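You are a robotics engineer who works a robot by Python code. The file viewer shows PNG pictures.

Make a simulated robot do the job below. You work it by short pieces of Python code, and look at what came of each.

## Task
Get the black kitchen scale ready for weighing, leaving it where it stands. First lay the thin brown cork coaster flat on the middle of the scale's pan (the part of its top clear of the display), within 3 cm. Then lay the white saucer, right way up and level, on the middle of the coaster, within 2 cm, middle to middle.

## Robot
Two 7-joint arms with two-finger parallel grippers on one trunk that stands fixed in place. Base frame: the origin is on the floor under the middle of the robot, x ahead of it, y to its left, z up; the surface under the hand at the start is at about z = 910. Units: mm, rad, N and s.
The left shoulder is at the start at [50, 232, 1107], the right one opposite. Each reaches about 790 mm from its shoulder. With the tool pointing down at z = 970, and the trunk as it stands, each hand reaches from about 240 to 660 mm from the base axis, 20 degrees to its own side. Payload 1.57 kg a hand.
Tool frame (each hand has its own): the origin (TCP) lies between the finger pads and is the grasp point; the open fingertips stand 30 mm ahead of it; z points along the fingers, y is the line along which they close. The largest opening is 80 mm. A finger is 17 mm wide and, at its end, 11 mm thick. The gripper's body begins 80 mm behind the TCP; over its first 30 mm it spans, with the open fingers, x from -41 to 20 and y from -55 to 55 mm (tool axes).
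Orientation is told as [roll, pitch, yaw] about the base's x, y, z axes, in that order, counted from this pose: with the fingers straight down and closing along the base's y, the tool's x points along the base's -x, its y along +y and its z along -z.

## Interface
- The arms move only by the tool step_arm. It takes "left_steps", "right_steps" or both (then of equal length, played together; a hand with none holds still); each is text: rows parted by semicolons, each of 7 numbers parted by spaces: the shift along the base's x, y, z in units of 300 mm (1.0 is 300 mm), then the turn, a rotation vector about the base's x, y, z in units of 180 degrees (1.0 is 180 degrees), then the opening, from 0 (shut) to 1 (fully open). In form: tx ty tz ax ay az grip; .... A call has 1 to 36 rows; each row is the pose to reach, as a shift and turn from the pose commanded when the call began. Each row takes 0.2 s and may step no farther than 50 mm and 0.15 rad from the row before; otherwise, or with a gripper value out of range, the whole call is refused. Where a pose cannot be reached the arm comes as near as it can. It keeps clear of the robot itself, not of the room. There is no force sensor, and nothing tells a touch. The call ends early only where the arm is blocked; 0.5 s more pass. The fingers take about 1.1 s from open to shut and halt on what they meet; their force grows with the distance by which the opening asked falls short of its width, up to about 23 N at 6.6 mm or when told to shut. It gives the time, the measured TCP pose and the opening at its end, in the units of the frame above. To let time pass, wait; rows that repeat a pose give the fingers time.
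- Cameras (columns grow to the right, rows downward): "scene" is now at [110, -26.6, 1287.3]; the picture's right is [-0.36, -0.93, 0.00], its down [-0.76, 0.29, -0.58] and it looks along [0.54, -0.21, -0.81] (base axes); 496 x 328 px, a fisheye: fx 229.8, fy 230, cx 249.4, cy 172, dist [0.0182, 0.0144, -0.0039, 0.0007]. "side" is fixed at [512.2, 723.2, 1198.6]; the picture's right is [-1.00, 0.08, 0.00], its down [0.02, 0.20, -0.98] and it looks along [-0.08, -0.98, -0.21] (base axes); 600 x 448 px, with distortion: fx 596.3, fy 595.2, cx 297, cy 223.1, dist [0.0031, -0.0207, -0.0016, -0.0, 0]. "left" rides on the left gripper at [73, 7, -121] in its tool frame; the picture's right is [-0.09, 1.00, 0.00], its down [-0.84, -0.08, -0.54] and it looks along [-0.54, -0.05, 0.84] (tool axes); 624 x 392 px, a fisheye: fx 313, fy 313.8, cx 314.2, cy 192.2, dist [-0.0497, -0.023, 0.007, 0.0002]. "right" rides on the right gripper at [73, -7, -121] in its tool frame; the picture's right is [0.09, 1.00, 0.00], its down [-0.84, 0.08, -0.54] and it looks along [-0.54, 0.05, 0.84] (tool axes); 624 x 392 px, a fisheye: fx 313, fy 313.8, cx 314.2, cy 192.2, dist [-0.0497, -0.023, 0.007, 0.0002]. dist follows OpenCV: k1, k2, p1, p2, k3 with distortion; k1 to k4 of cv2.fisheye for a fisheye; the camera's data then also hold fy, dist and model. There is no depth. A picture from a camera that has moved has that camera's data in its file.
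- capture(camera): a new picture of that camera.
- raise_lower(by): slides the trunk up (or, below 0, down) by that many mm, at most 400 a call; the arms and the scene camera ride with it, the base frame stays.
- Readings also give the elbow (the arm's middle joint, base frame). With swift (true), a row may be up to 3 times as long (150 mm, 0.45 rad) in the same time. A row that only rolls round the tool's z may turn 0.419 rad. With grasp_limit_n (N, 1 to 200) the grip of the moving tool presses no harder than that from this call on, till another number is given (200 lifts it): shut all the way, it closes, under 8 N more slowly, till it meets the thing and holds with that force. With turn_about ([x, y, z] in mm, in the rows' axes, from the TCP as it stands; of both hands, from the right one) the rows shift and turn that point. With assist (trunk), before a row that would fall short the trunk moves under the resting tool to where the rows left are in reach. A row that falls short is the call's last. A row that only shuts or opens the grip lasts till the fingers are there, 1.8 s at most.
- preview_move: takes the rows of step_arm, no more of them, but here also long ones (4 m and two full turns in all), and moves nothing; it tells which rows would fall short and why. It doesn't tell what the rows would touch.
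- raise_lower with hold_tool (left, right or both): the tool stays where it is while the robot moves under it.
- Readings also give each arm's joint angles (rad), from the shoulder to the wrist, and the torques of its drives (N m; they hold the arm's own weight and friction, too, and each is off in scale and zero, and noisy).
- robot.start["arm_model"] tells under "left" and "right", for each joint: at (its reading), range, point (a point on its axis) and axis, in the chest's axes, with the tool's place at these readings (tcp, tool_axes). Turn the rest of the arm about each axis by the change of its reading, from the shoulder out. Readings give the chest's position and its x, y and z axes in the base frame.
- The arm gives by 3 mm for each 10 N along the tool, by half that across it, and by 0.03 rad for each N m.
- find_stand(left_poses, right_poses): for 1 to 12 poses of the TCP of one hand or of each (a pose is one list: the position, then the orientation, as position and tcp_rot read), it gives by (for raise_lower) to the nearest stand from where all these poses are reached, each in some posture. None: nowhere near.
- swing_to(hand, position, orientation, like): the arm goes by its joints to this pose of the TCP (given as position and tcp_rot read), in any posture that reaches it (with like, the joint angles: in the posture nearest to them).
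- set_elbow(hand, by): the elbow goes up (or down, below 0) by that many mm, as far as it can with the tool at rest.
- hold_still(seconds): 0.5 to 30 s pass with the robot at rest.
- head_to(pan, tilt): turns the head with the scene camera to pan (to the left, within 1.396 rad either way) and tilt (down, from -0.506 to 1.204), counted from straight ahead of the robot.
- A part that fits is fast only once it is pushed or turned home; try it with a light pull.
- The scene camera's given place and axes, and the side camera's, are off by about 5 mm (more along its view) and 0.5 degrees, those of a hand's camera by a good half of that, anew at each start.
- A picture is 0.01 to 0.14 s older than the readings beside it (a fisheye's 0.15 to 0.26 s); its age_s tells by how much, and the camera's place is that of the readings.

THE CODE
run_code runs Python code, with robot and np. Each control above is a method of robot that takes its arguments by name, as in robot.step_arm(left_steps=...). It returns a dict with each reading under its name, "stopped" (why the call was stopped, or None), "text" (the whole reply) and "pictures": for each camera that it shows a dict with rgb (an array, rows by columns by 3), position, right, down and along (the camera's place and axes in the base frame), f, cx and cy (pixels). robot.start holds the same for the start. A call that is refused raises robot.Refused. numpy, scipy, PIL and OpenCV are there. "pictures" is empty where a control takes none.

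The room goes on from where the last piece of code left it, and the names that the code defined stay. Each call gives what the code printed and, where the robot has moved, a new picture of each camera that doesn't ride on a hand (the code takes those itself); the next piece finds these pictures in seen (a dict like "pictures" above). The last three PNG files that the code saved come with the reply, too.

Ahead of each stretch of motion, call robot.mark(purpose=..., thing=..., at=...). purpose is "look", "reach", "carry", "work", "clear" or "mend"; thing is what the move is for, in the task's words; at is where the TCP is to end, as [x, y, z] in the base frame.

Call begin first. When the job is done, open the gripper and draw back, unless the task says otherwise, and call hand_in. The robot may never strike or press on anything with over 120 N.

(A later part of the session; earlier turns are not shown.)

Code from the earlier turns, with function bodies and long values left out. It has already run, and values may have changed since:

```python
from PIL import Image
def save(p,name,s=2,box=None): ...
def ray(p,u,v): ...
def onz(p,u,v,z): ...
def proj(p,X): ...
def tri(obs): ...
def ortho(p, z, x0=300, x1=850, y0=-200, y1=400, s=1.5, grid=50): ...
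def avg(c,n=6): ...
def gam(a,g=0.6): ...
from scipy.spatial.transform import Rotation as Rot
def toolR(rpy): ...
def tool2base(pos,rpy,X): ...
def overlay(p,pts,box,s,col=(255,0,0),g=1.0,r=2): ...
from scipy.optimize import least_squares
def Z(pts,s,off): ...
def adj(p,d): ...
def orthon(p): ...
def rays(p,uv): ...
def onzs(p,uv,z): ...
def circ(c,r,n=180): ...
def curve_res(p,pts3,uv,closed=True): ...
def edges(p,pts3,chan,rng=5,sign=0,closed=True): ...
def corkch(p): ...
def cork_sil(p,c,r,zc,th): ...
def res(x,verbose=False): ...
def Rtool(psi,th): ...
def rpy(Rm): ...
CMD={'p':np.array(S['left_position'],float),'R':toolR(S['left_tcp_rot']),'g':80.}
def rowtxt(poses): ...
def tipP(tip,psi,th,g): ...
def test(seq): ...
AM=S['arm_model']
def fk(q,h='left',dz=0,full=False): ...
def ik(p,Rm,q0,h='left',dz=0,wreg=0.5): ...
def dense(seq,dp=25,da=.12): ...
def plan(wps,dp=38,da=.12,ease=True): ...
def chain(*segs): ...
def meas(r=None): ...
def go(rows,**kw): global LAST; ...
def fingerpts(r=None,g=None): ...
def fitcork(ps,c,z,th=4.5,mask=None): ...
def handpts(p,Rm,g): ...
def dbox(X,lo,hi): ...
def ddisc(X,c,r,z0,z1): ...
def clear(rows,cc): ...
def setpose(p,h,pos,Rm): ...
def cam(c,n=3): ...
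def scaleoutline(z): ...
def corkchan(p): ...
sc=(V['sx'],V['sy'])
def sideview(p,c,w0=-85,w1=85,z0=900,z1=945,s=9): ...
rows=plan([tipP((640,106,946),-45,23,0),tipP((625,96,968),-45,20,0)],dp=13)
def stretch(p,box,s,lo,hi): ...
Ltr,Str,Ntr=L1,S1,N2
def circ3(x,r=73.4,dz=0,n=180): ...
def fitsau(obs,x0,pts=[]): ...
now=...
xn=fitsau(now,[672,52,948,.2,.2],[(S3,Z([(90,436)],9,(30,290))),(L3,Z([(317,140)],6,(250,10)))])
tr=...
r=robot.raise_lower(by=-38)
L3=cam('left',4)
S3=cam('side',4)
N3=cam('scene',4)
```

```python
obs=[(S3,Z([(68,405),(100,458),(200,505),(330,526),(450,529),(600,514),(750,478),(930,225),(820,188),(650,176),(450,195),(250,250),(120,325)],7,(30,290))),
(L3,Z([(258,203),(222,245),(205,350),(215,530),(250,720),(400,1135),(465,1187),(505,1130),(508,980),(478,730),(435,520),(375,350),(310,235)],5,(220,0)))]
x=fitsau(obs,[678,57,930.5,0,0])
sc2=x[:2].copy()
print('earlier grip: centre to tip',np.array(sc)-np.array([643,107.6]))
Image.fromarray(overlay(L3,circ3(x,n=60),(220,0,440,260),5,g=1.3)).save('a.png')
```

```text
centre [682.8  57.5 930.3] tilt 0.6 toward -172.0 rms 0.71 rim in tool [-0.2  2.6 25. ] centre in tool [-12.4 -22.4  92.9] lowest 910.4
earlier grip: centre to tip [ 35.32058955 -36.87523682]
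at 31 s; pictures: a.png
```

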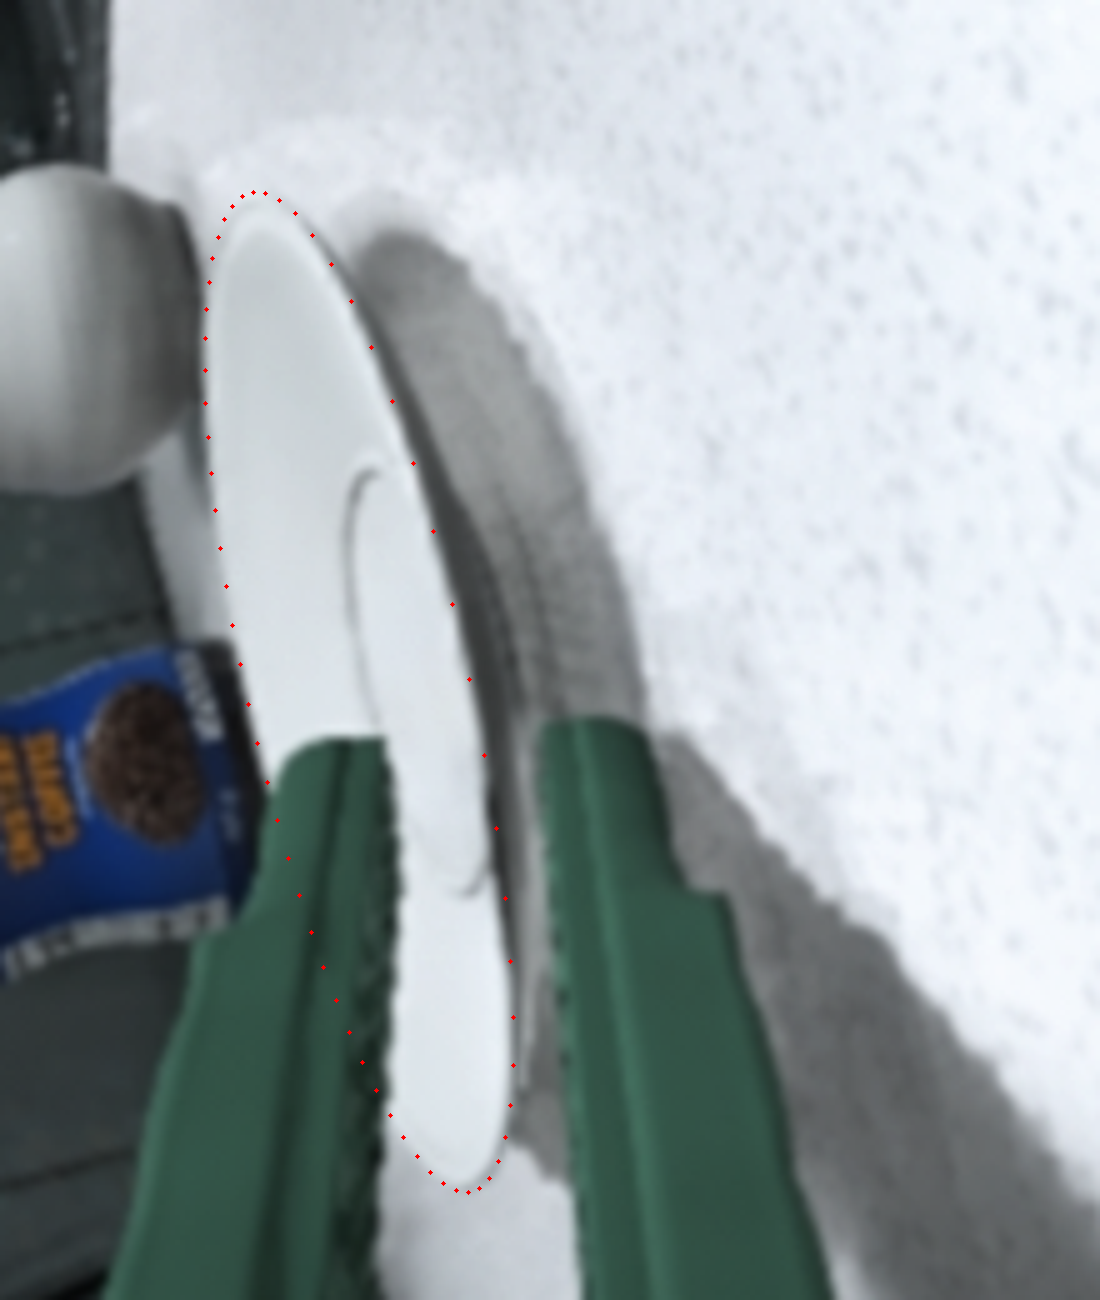

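```python
robot.mark(purpose='mend',thing='white saucer',at=[626,113,940])
rows=plan([tipP((634,96.5,928.6),-45,22,14),tipP((646.2,93.3,927.9),-45,23,14)],dp=8)
rows+=[(rows[-1][0],rows[-1][1],0)]
go(rows)
L3=cam('left',4);S3=cam('side',4);N3=cam('scene',4)
pts=circ((*sc2,930.5),73.4,60)
Image.fromarray(overlay(L3,pts,(220,0,440,260),5,g=1.3)).save('a.png')
Image.fromarray(overlay(S3,pts,(30,290,230,410),7,g=1.2)).save('b.png')
```

```text
rows 6 stopped None t 32.8 tcp [628.1 112.9 939.7] err [1.4 0.1 0.1] roterr [ 0.004  0.001 -0.002] tip [647.6  93.4 927.9] gap 2.2
  q [1.319, 0.651, -1.874, 1.3, 0.738, 0.115, 2.279] tq [13.47, -0.33, 5.63, 0.31, 0.09, 0.87, -0.14] elbow [285.3, 396.2, 1160.2] chest [0.2, -1.4, 1226.4]
at 33 s; pictures: scene, side, a.png, b.png
```

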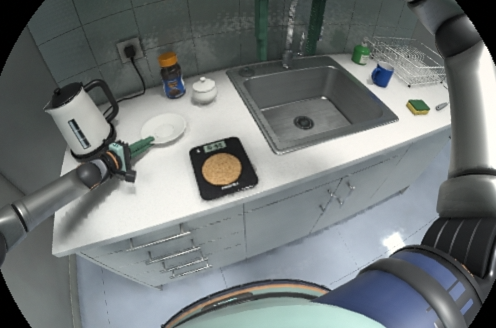

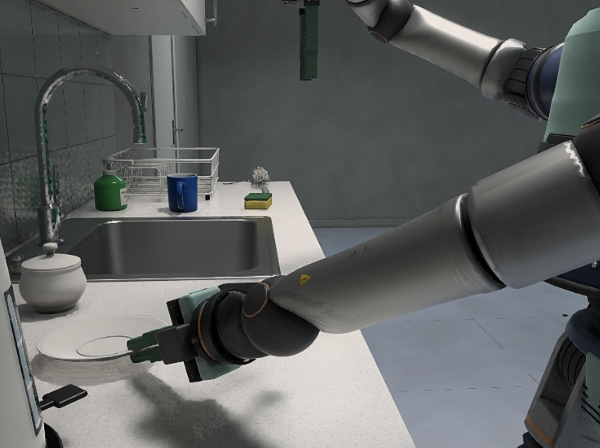

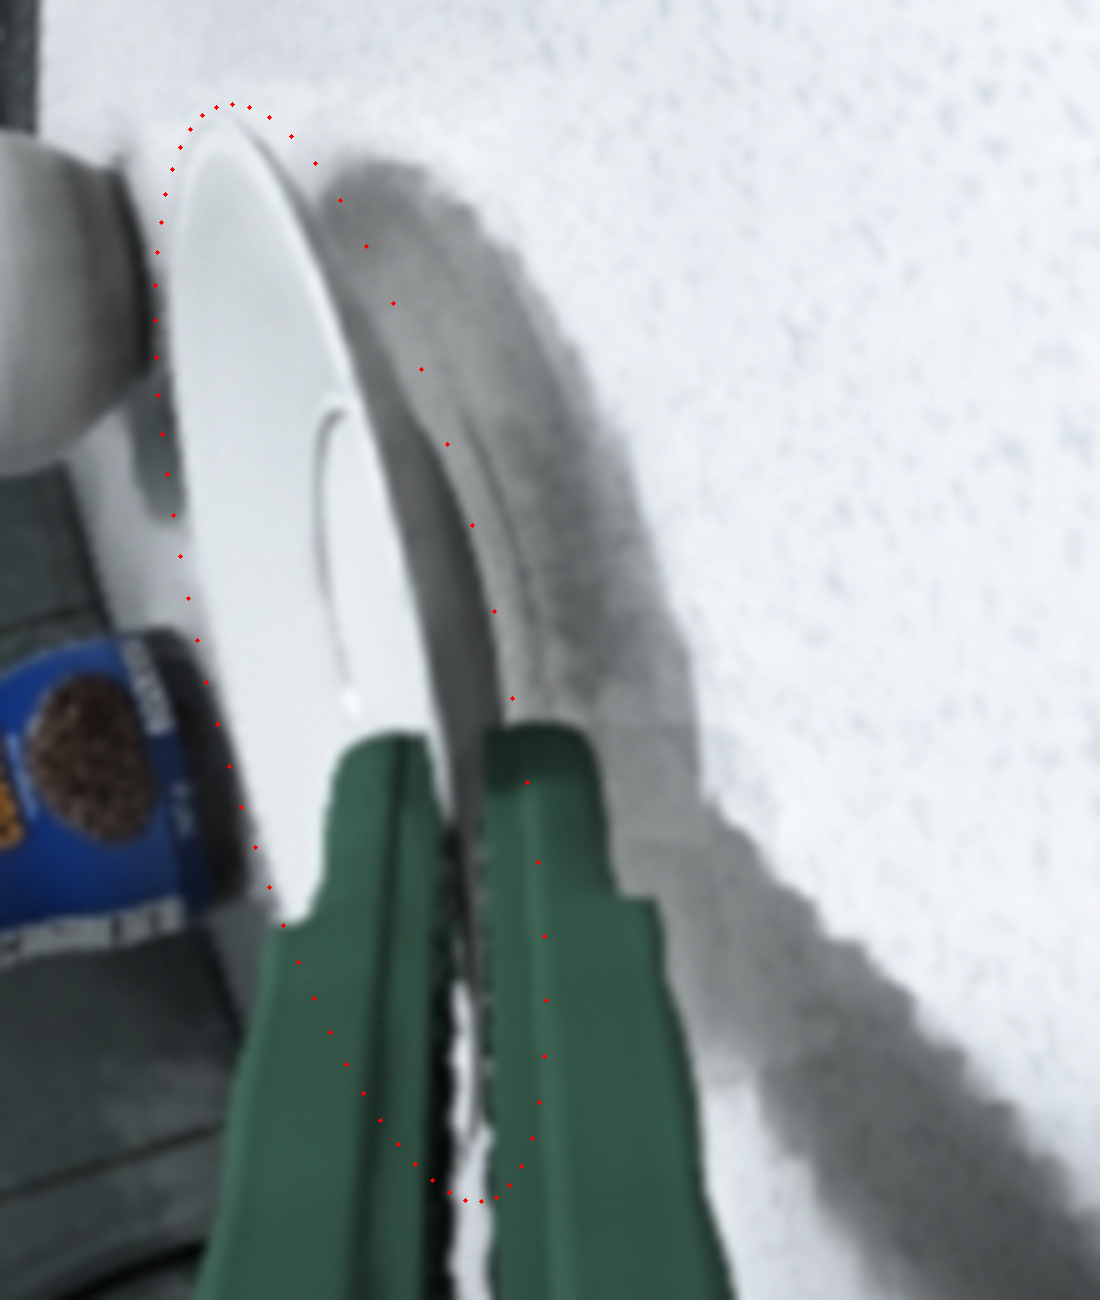

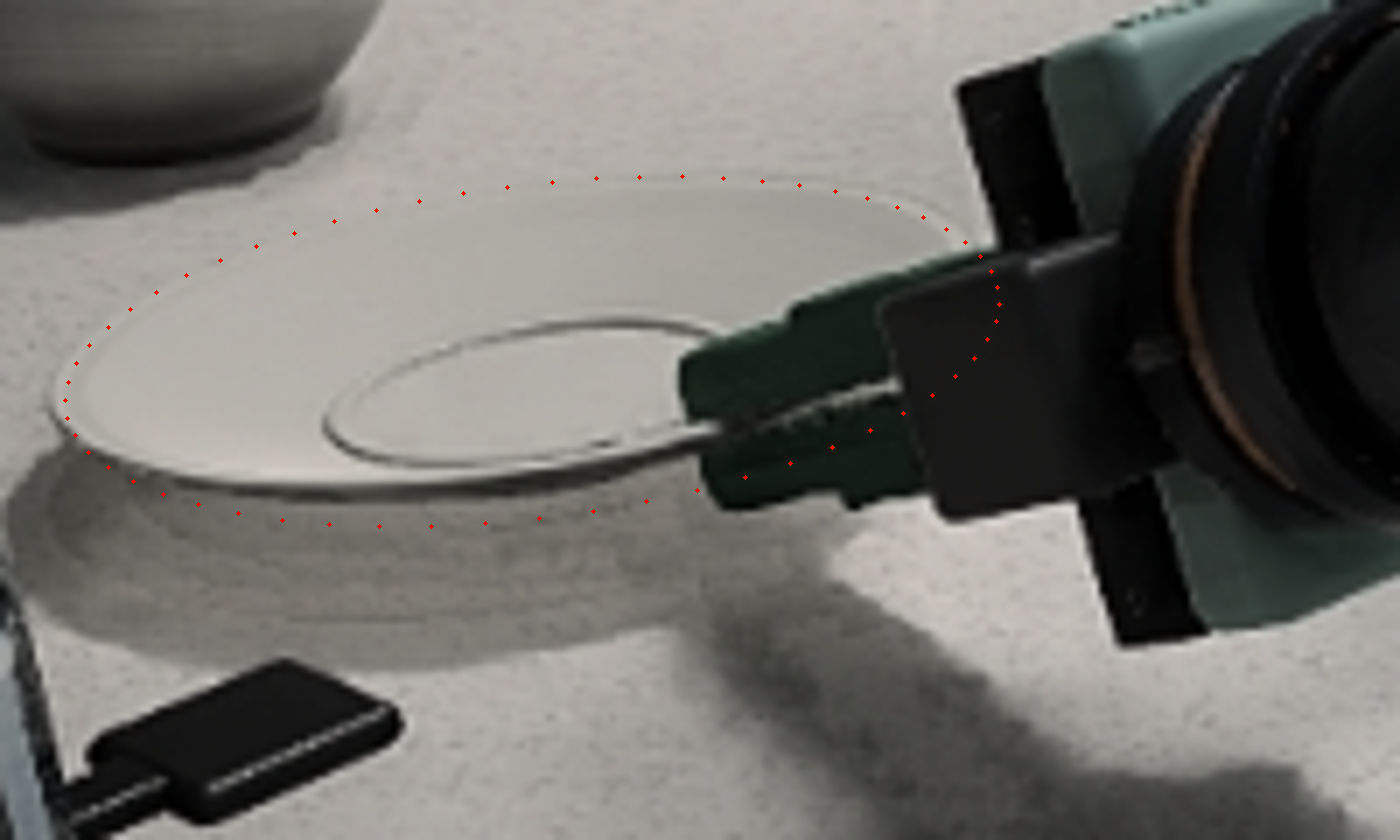

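```python
robot.mark(purpose='carry',thing='white saucer',at=[408,-20,958])
r=robot.raise_lower(by=47);print(r['text']);LAST=r
CMD['p']=CMD['p']+np.array([0,0,47.])
L4=cam('left',4);S4=cam('side',4);N4=cam('scene',4)
Image.fromarray(overlay(L4,None,(220,0,440,260),5,g=1.3)).save('a.png')
Image.fromarray(overlay(S4,None,(30,260,230,380),7,g=1.2)).save('b.png')
```

```text
clock: 34.0
left_position: [627.1, 112.6, 986.1]
left_tcp_rot: [-1.171, -0.001, 0.784]
left_finger_gap: 2.2
left_joint angles: [1.33, 0.653, -1.883, 1.306, 0.782, 0.117, 2.243]
left_joint torques: [13.87, 0.43, 6.49, 0.69, 0.05, 1.01, -0.23]
left_elbow: [288.1, 397.6, 1206.5]
right_position: [427.7, -205.8, 1307.3]
right_tcp_rot: [0.0, 0.0, -0.001]
right_finger_gap: 80.0
right_joint angles: [2.094, 0.674, -1.482, 1.496, -1.162, 1.998, -2.21]
right_joint torques: [11.63, -1.28, 6.42, -1.45, 0.29, 0.17, -0.14]
right_elbow: [258.1, -399.8, 1392.8]
trunk travel left (down, up): [-439.0, 4.0]
chest position: [0.7, -1.1, 1269.8]
chest axes: [[1.0, 0.0, -0.0005], [0.0, 1.0, 0.0001], [0.0005, -0.0001, 1.0]]
head pan, tilt: [-0.365, 0.948]
at 34 s; pictures: scene, side, a.png, b.png
```

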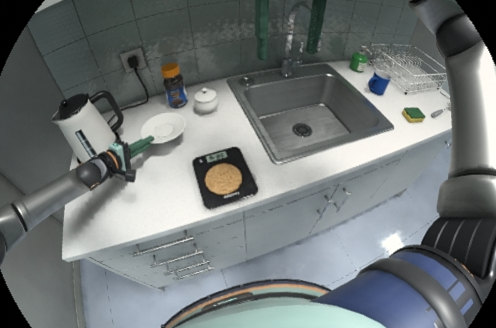

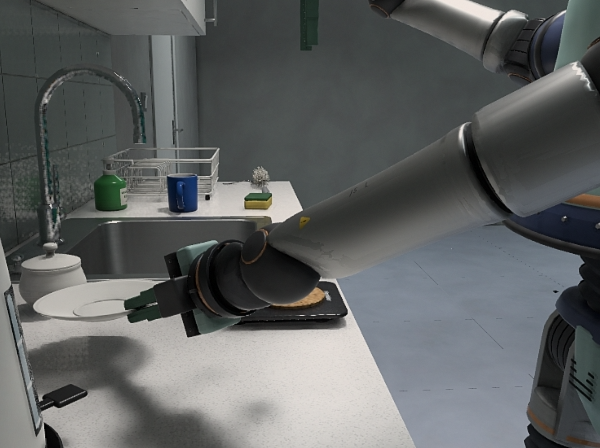

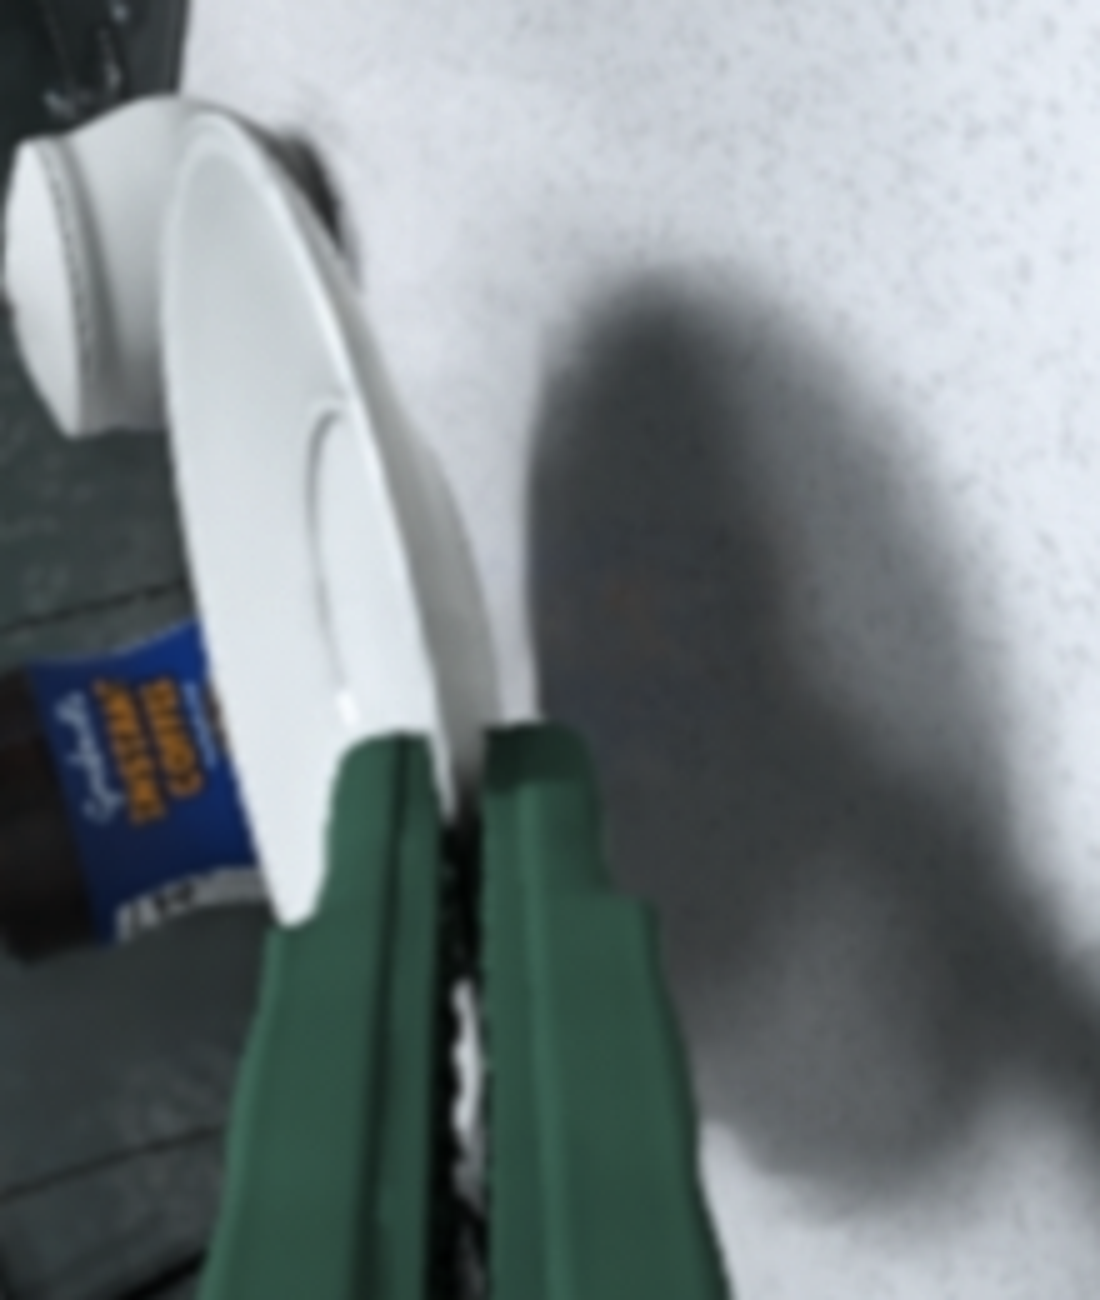

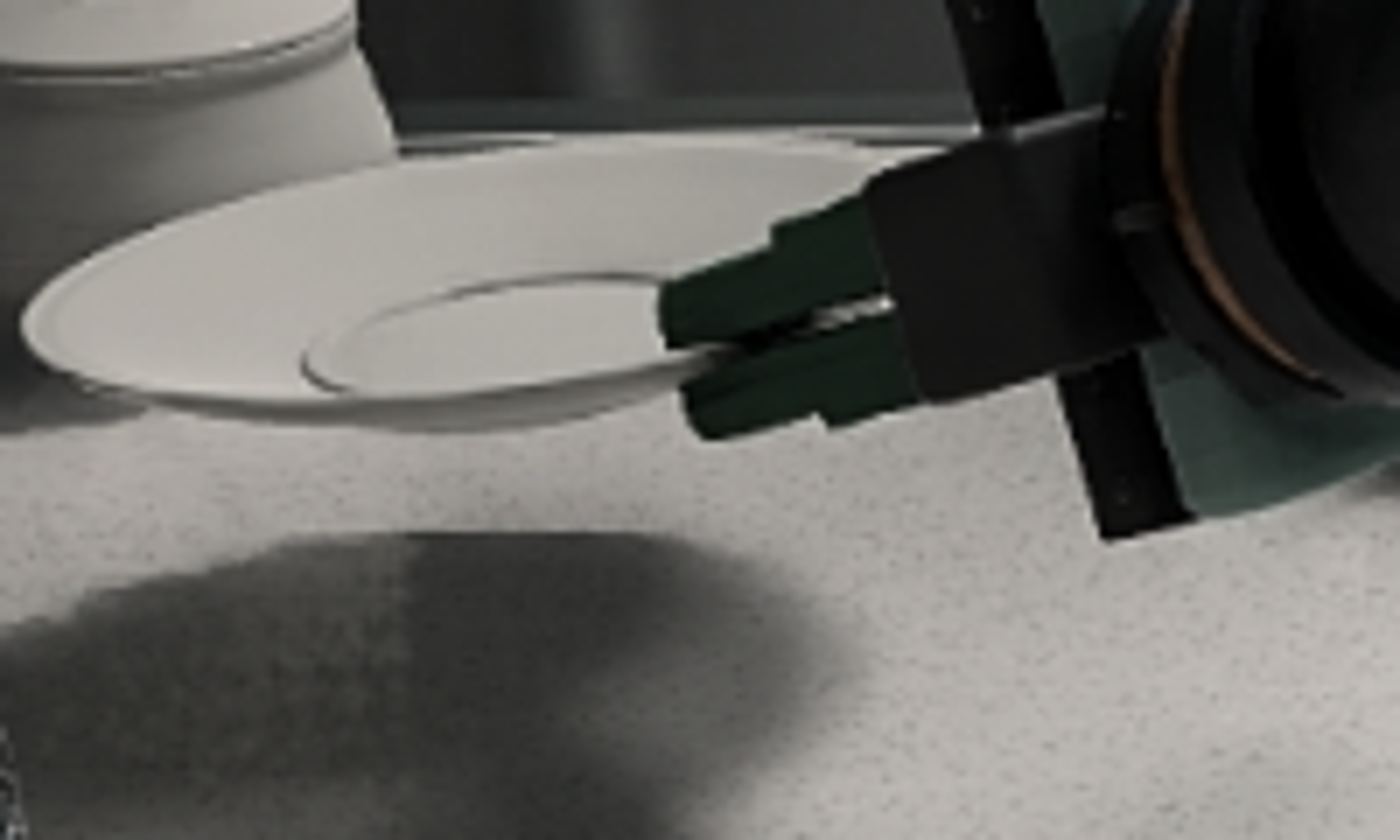

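```python
obs=[(S4,Z([(20,328),(50,368),(150,393),(300,399),(450,393),(600,372),(700,348),(50,280),(150,226),(300,182),(500,148),(650,136)],7,(30,260))),
(L4,Z([(213,110),(180,145),(162,250),(168,420),(195,620),(240,830),(270,160),(325,290),(385,460),(425,640),(447,760)],5,(220,0)))]
x4=fitsau(obs,[685,57,980,.03,.03])
pos,Rm=meas();SAU_c=Rm.T@(x4[:3]-pos);SAU_R=Rm.T@Rot.from_rotvec([x4[3],x4[4],0]).as_matrix()
R5=cam('right',4);print(fitcork([R5,N4],(464,-77),928.9,5))
Image.fromarray(overlay(L4,np.vstack([circ3(x4,n=60),circ3(x4,33,-19.7,40)]),(220,0,440,260),5,g=1.3)).save('a.png')
Image.fromarray(overlay(R5,np.vstack([scaleoutline(928.9),circ((464,-77,934),49.5,40)]),(320,40,520,200),6,g=.7)).save('b.png')
```

```text
centre [687.2  52.7 978.6] tilt 2.7 toward -62.0 rms 0.6 rim in tool [-0.2 -0.6 12.3] centre in tool [ -0.3 -26.1  81.1] lowest 957.5
[array([465.7, -78. ]), array([464.8, -79.3])]
at 34 s; pictures: a.png, b.png
```

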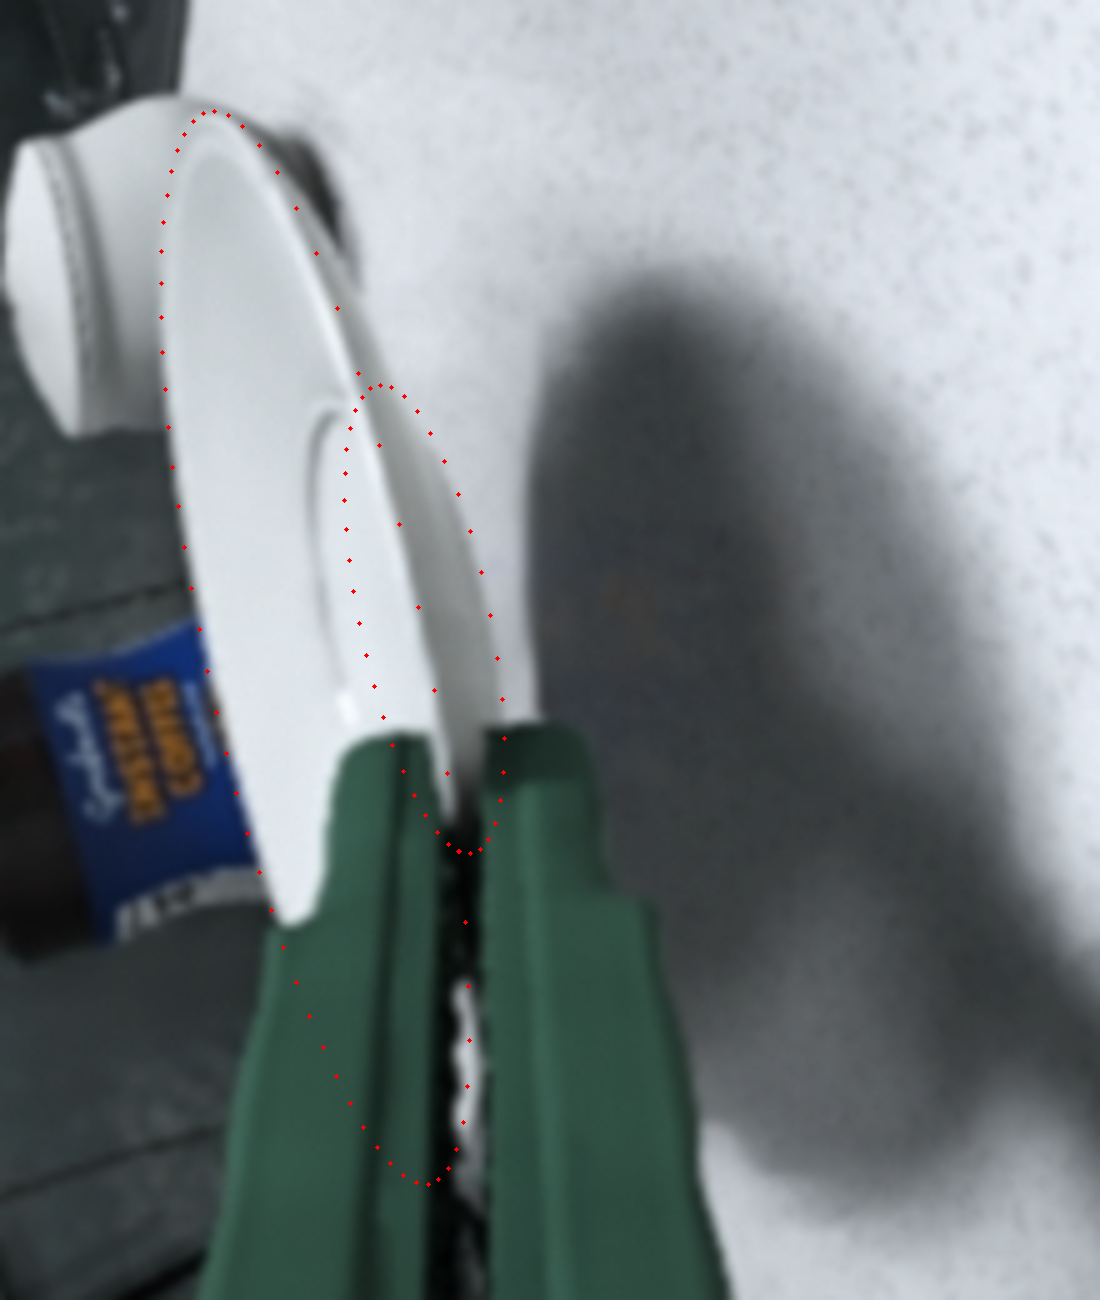

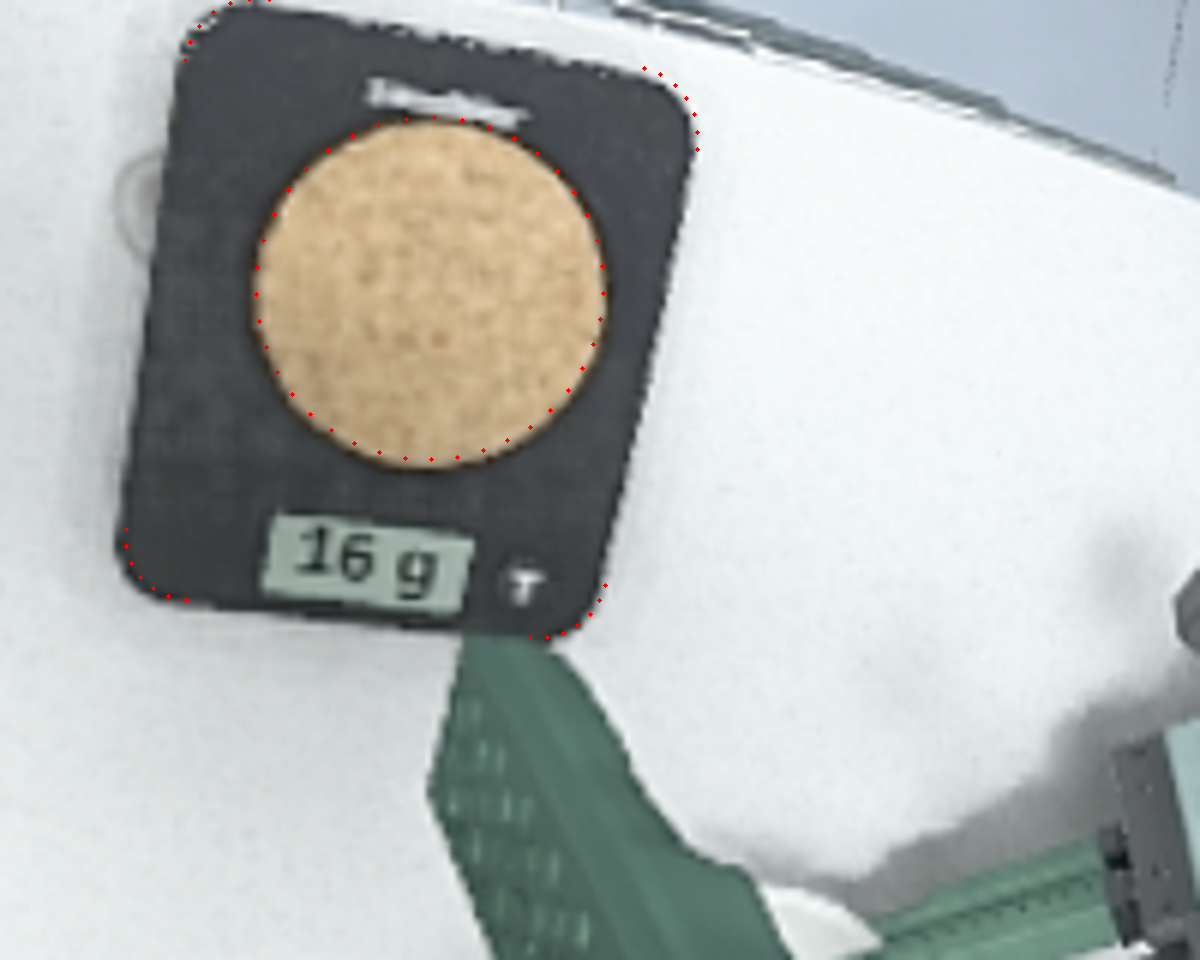

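```python
pos,Rm=meas()
Rt=Rot.from_rotvec([x4[3],x4[4],0]).inv().as_matrix()@Rm
tgt=np.array([465,-78,981.]);pt_=tgt-Rt@SAU_c
qn=np.array(LAST['left_joint angles']);dz=LAST['chest position'][2]-1106.4
print('fk check',fk(qn,dz=dz)[0]-pos, pt_, 'tip',pt_+30*Rt[:,2],rpy(Rt))
def pathcheck(qa,qb,verbose=True):
    mn=1e9;mt=0
    for u in np.linspace(0,1,11):
        T,RT=fk(qa+(qb-qa)*u,dz=dz);c=T+RT@SAU_c;Rs=RT@SAU_R
        X=np.vstack([c+circ((0,0,-19.7),33,24)@Rs.T,c+circ((0,0,-2.5),73,24)@Rs.T]);tl=np.degrees(np.arccos(Rs[2,2]))
        H=handpts(T,RT,2)
        if verbose: print(c.round(0),'low',X[:,2].min().round(1),'tilt',tl.round(1),'hand low',H[:,2].min().round(0))
        mn=min(mn,X[:,2].min());mt=max(mt,tl)
    return mn,mt
q=qn.copy()
for u in np.linspace(0,1,8)[1:]: q,e=ik(pos+(pt_-pos)*u,Rt,q,dz=dz)
print('tracked',q.round(2),e,fk(q,dz=dz,full=True)[2][3].round(0),pathcheck(qn,q))
q2,e=ik(pt_,Rt,qn,dz=dz,wreg=.5);print('nearest',q2.round(2),e,fk(q2,dz=dz,full=True)[2][3].round(0),pathcheck(qn,q2))
```

```text
fk check [ 0.76042398 -1.20627563  1.94007737] [404.73641333 -17.88997659 984.65947207] tip [424.50486061 -37.9052975  974.23855938] [-1.21601001  0.01229046  0.78374586]
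[688.  52. 981.] low 959.3 tilt 2.7 hand low 965.0
[648.  -1. 996.] low 974.8 tilt 2.2 hand low 970.0
[ 611.  -43. 1014.] low 990.6 tilt 6.8 hand low 973.0
[ 578.  -73. 1033.] low 1006.9 tilt 11.4 hand low 977.0
[ 552.  -93. 1048.] low 1020.8 tilt 15.2 hand low 982.0
[ 532. -106. 1059.] low 1029.7 tilt 17.8 hand low 984.0
[ 517. -112. 1061.] low 1031.7 tilt 18.7 hand low 984.0
[ 505. -112. 1054.] low 1025.4 tilt 17.5 hand low 981.0
[ 494. -106. 1038.] low 1010.8 tilt 14.0 hand low 975.0
[ 482.  -95. 1013.] low 988.7 tilt 8.2 hand low 968.0
code39:11: RuntimeWarning: invalid value encountered in arccos
  X=np.vstack([c+circ((0,0,-19.7),33,24)@Rs.T,c+circ((0,0,-2.5),73,24)@Rs.T]);tl=np.degrees(np.arccos(Rs[2,2]))
[465. -78. 981.] low 961.3 tilt nan hand low 960.0
tracked [ 1.49  0.43 -2.35  2.1   2.62  0.99  0.54] 0.0005073189171745998 [ 321.  341. 1233.] (np.float64(959.3200844367701), np.float64(18.660566348134502))
[688.  52. 981.] low 959.3 tilt 2.7 hand low 965.0
[645.  -9. 998.] low 976.6 tilt 2.7 hand low 971.0
[ 605.  -55. 1018.] low 993.9 tilt 7.7 hand low 975.0
[ 569.  -89. 1037.] low 1010.9 tilt 12.4 hand low 980.0
[ 540. -111. 1053.] low 1024.9 tilt 16.3 hand low 985.0
[ 518. -125. 1063.] low 1033.3 tilt 19.0 hand low 987.0
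[ 502. -130. 1064.] low 1034.2 tilt 19.9 hand low 986.0
[ 492. -129. 1056.] low 1026.6 tilt 18.6 hand low 982.0
[ 483. -120. 1038.] low 1010.7 tilt 14.9 hand low 975.0
[ 475. -104. 1012.] low 987.9 tilt 8.7 hand low 967.0
[465. -78. 981.] low 961.3 tilt nan hand low 960.0
nearest [ 1.6   0.31 -2.49  2.1   2.62  1.08  0.71] 0.007906449748863419 [ 335.  308. 1263.] (np.float64(959.3200844367701), np.float64(19.861351918988145))
at 34 s; pictures: none, as the robot has not moved
```

```python
def pathstats(qa,qb):
    mn=1e9;mt=0;dev=0;hl=1e9;cs=[]
    for u in np.linspace(0,1,21):
        T,RT=fk(qa+(qb-qa)*u,dz=dz);c=T+RT@SAU_c;Rs=RT@SAU_R;cs.append(c)
        X=np.vstack([c+circ((0,0,-19.7),33,24)@Rs.T,c+circ((0,0,-2.5),73,24)@Rs.T]);tl=np.degrees(np.arccos(min(1,Rs[2,2])))
        mn=min(mn,X[:,2].min());mt=max(mt,tl);hl=min(hl,handpts(T,RT,2)[:,2].min())
    cs=np.array(cs);d=cs[-1]-cs[0];d/=np.linalg.norm(d);w=cs-cs[0];dev=np.linalg.norm(w-np.outer(w@d,d),axis=1).max()
    return round(mn,1),round(mt,1),round(dev,1),round(hl,1),round(cs[:,2].max(),1)
def ik_fix(p,Rm,q0,j,val):
    lo,hi=np.array(AM['left']['range']).T
    def f(q):
        T,RT=fk(q,dz=dz);return np.r_[T-p,200*Rot.from_matrix(RT@Rm.T).as_rotvec(),100*(q[j]-val)]
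    s=least_squares(f,q0,bounds=(lo,hi));return s.x,np.linalg.norm(s.fun)
q=np.array([0.417,0.578,-1.173,2.018,-0.157,-0.565,2.393]);cands=[]
for v in np.arange(-0.7,-2.31,-.1):
    q,e=ik_fix(pt_,Rt,q,2,v);cands.append(q.copy());print(q.round(2),round(e,2),fk(q,dz=dz,full=True)[2][3].round(0),[float(a) for a in pathstats(qn,q)])
```

```text
[ 0.03  0.35 -0.7   2.1   0.26 -0.66  1.63] 0.0 [ 73. 321. 990.] [911.1, 4.0, 77.2, 917.7, 983.4]
[ 0.11  0.43 -0.8   2.1   0.17 -0.64  1.81] 0.0 [  94.  342. 1000.] [906.1, 4.7, 73.2, 913.6, 981.0]
[ 0.19  0.5  -0.9   2.1   0.09 -0.63  1.99] 0.0 [ 114.  359. 1012.] [900.9, 5.5, 71.3, 910.0, 981.0]
[ 0.28  0.56 -1.    2.1   0.   -0.62  2.15] 0.0 [ 132.  372. 1024.] [895.7, 6.3, 71.0, 906.3, 981.0]
[ 0.37  0.6  -1.1   2.1  -0.07 -0.62  2.3 ] 0.0 [ 150.  382. 1037.] [890.8, 7.2, 72.1, 903.2, 981.0]
[ 0.46  0.63 -1.2   2.1  -0.14 -0.63  2.44] 0.0 [ 167.  390. 1050.] [886.0, 8.2, 74.0, 900.2, 981.0]
[ 0.55  0.65 -1.3   2.1  -0.2  -0.65  2.57] 0.0 [ 183.  395. 1063.] [881.6, 9.2, 76.2, 897.8, 981.0]
[ 0.64  0.67 -1.4   2.1  -0.26 -0.66  2.69] 0.0 [ 198.  399. 1077.] [877.8, 10.3, 78.6, 895.8, 981.0]
[ 0.73  0.68 -1.5   2.1  -0.31 -0.68  2.81] 0.0 [ 212.  401. 1091.] [874.1, 11.4, 81.2, 894.1, 981.0]
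[ 0.82  0.68 -1.6   2.1  -0.35 -0.71  2.91] 0.0 [ 226.  401. 1105.] [870.9, 12.5, 83.7, 892.7, 981.0]
[ 0.91  0.68 -1.69  2.11 -0.38 -0.73  3.  ] 1.04 [ 239.  400. 1119.] [868.5, 13.5, 85.5, 892.0, 980.9]
[ 0.96  0.67 -1.73  2.12 -0.35 -0.76  3.  ] 8.66 [ 247.  398. 1127.] [869.0, 14.2, 84.2, 893.4, 980.6]
[ 1.    0.66 -1.77  2.12 -0.32 -0.78  3.  ] 16.44 [ 254.  396. 1135.] [869.6, 14.8, 82.7, 894.9, 980.6]
[ 1.04  0.65 -1.81  2.13 -0.3  -0.8   3.  ] 24.36 [ 260.  395. 1142.] [870.4, 15.3, 81.2, 896.4, 980.6]
[ 1.08  0.65 -1.84  2.14 -0.27 -0.81  3.  ] 32.41 [ 266.  393. 1150.] [871.3, 15.8, 79.6, 898.0, 980.6]
[ 1.12  0.64 -1.87  2.14 -0.25 -0.82  3.  ] 40.56 [ 270.  392. 1157.] [872.3, 16.3, 77.9, 899.5, 980.6]
[ 1.16  0.63 -1.9   2.15 -0.23 -0.82  3.  ] 48.81 [ 275.  390. 1164.] [873.4, 16.7, 76.1, 901.1, 980.6]
at 34 s; pictures: none, as the robot has not moved
```

```python
from scipy.optimize import minimize
tgt=np.array([465,-78,970.]);pt_=tgt-Rt@SAU_c
def sample(qa,qb,n=9):
    out=[]
    for u in np.linspace(0,1,n):
        T,RT=fk(qa+(qb-qa)*u,dz=dz);out.append((T+RT@SAU_c,RT@SAU_R))
    return out
c0_=fk(qn,dz=dz)[0]+fk(qn,dz=dz)[1]@SAU_c;dd=(tgt-c0_)[:2];dd/=np.linalg.norm(dd)
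lo,hi=np.array(AM['left']['range']).T
def f(v):
    qm,qe=v[:7],v[7:];T,RT=fk(qe,dz=dz);r=[10*(T-pt_),2000*Rot.from_matrix(RT@Rt.T).as_rotvec()]
    s=sample(qn,qm)+sample(qm,qe)[1:]
    for i,(c,Rs) in enumerate(s):
        w=(c-c0_)[:2];zd=np.interp(i,[0,4,10,14,16],[981,992,994,982,970])
        r.append([.15*(w[0]*dd[1]-w[1]*dd[0]),.5*(c[2]-zd),100*Rs[0,2],100*Rs[1,2]])
    r.append(8*(qm-qn));r.append(8*(qe-qm));r.append([30*max(0,qe[6]-2.6),30*max(0,-1.0-qe[2])*0])
    return np.concatenate(r)
qe0=cands[4];s=least_squares(f,np.r_[(qn+qe0)/2,qe0],bounds=(np.r_[lo,lo],np.r_[hi,hi]))
qm,qe=s.x[:7],s.x[7:];print(qm.round(2),qe.round(2),fk(qe,dz=dz,full=True)[2][3].round(0))
for c,Rs in sample(qn,qm)+sample(qm,qe)[1:]: print(c.round(0),np.degrees(np.arccos(min(1,Rs[2,2]))).round(1))
print(pathstats(qn,qm),pathstats(qm,qe))
Tm,RTm=fk(qm,dz=dz);print(Tm,rpy(RTm))
```

```text
[ 1.3   0.79 -1.88  1.81 -0.11  0.26  2.84] [ 0.61  0.66 -1.39  2.07 -0.29 -0.64  2.69] [ 192.  397. 1071.]
[688.  52. 981.] 2.7
[662.  30. 982.] 2.2
[634.  10. 984.] 1.7
[604.  -9. 986.] 1.3
[573. -26. 989.] 1.0
[541. -41. 992.] 0.8
[507. -54. 995.] 0.7
[473. -65. 998.] 0.7
[ 439.  -74. 1001.] 0.7
[439. -86. 995.] 0.3
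[440. -96. 990.] 1.1
[ 443. -103.  986.] 1.7
[ 446. -106.  983.] 2.0
[ 450. -105.  981.] 2.1
[ 455. -100.  978.] 1.8
[460. -91. 975.] 1.1
[465. -78. 970.] 0.0
(np.float64(959.3), np.float64(2.7), np.float64(17.3), np.float64(965.3), np.float64(1001.4)) (np.float64(950.3), np.float64(2.1), np.float64(30.5), np.float64(949.4), np.float64(1001.4))
[ 423.31053297    9.8852181  1005.49247333] [-1.21104644  0.02420272  0.18122046]
at 34 s; pictures: none, as the robot has not moved
```

```python
def solve1(zend,zbump):
    tgt=np.array([465,-78,zend])
    def f(qe):
        T,RT=fk(qe,dz=dz);c=T+RT@SAU_c;Rs=RT@SAU_R;r=[10*(c-tgt),[3000*Rs[0,2],3000*Rs[1,2]]]
        for i,(c,Rs) in enumerate(sample(qn,qe,11)):
            w=(c-c0_)[:2];u=i/10;zd=981+(zend-981)*u+zbump*4*u*(1-u)
            r.append([.15*(w[0]*dd[1]-w[1]*dd[0]),.5*(c[2]-zd),100*Rs[0,2],100*Rs[1,2]])
        r.append(8*(qe-qn));r.append([60*max(0,qe[6]-2.7)])
        return np.concatenate(r)
    return least_squares(f,qm,bounds=(lo,hi)).x
qe=solve1(975,10);Te,RTe=fk(qe,dz=dz)
print(qe.round(2),fk(qe,dz=dz,full=True)[2].round(0),Te,rpy(RTe),'heading',np.degrees(np.arctan2(RTe[1,2],RTe[0,2])))
for c,Rs in sample(qn,qe,11): print(c.round(0),np.degrees(np.arccos(min(1,Rs[2,2]))).round(1))
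print(pathstats(qn,qe))
# sensitivity to a slightly different end posture
for d_ in(-.15,-.07,.07,.15):
    q_,e=ik_fix(Te,RTe,qe,2,qe[2]+d_);print(d_,q_.round(2),round(e,2),pathstats(qn,q_))
```

```text
[ 1.29  0.66 -1.92  1.56  0.01  0.45  2.7 ] [[  50.  167. 1270.]
 [  50.  231. 1270.]
 [ 117.  286. 1250.]
 [ 282.  398. 1196.]
 [ 340.  344. 1147.]
 [ 432.  202. 1052.]
 [ 438.  151. 1033.]] [454.68515809   6.50325139 978.68730658] [-1.21598233  0.01236246  0.1185295 ] heading -83.47118346980707
[688.  52. 981.] 2.7
[672.  34. 983.] 2.0
[654.  17. 984.] 1.5
[634.   1. 985.] 1.3
[613. -14. 985.] 1.3
[591. -28. 985.] 1.3
[567. -41. 984.] 1.3
[543. -53. 983.] 1.2
[518. -63. 981.] 0.9
[492. -71. 978.] 0.5
[465. -78. 975.] 0.0
(np.float64(955.3), np.float64(2.7), np.float64(21.5), np.float64(954.4), np.float64(985.3))
-0.15 [ 1.39  0.63 -2.07  1.56  0.28  0.46  2.5 ] 0.0 (np.float64(955.3), np.float64(2.7), np.float64(21.4), np.float64(954.4), np.float64(983.2))
-0.07 [ 1.34  0.65 -1.99  1.56  0.14  0.45  2.61] 0.0 (np.float64(955.3), np.float64(2.7), np.float64(21.2), np.float64(954.4), np.float64(984.1))
0.07 [ 1.24  0.68 -1.85  1.56 -0.11  0.45  2.79] 0.0 (np.float64(955.3), np.float64(2.7), np.float64(22.3), np.float64(954.4), np.float64(986.9))
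0.15 [ 1.19  0.69 -1.77  1.56 -0.25  0.46  2.89] 0.0 (np.float64(955.3), np.float64(2.7), np.float64(23.9), np.float64(954.4), np.float64(989.0))
at 34 s; pictures: none, as the robot has not moved
```

```python
robot.mark(purpose='carry',thing='white saucer',at=[455,6,958])
r=robot.swing_to(hand='left',position=[float(v) for v in Te],orientation=[float(v) for v in rpy(RTe)],like=[float(v) for v in qe]);print(r['text']);LAST=r
CMD.update(p=Te.copy(),R=RTe.copy())
L5=cam('left',4);S5=cam('side',4);N5=cam('scene',4);R5=cam('right',4)
pos,Rm=meas();c=pos+Rm@SAU_c;Rs=Rm@SAU_R;print(c,Rot.from_matrix(Rs).as_rotvec(),Rs[:,2])
pts=np.vstack([c+circ((0,0,0),73.4,60)@Rs.T,circ((465,-78,934),49.5,40)])
Image.fromarray(overlay(L5,pts,(220,0,440,260),5,g=1.0)).save('a.png')
Image.fromarray(overlay(S5,pts,(190,230,390,350),7,g=1.0)).save('b.png')
Image.fromarray(overlay(R5,np.vstack([scaleoutline(928.9),pts]),(320,30,520,190),6,g=.9)).save('c.png')
```

```text
clock: 35.6
left_position: [452.8, 7.0, 979.2]
left_tcp_rot: [-1.213, 0.014, 0.116]
left_finger_gap: 2.2
left_joint angles: [1.306, 0.653, -1.944, 1.552, 0.054, 0.449, 2.67]
left_joint torques: [12.16, 0.2, 5.48, 1.49, 0.89, 0.62, -0.2]
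left_elbow: [286.1, 396.4, 1198.7]
right_position: [427.9, -205.3, 1309.2]
right_tcp_rot: [0.0, 0.0, 0.001]
right_finger_gap: 80.0
right_joint angles: [2.094, 0.674, -1.484, 1.496, -1.164, 1.997, -2.21]
right_joint torques: [10.37, -0.55, 5.77, -1.26, 0.06, -0.03, -0.04]
right_elbow: [259.5, -395.6, 1393.2]
trunk travel left (down, up): [-439.0, 4.0]
chest position: [0.7, 0.6, 1271.3]
chest axes: [[1.0, 0.0, -0.0003], [0.0, 1.0, 0.0002], [0.0003, -0.0002, 1.0]]
head pan, tilt: [-0.365, 0.948]
[462.88786356 -77.50565699 975.28394674] [ 0.00200392  0.00290186 -0.66778475] [ 0.00204634 -0.0027917   0.99999401]
at 36 s; pictures: scene, side, a.png, b.png, c.png
```

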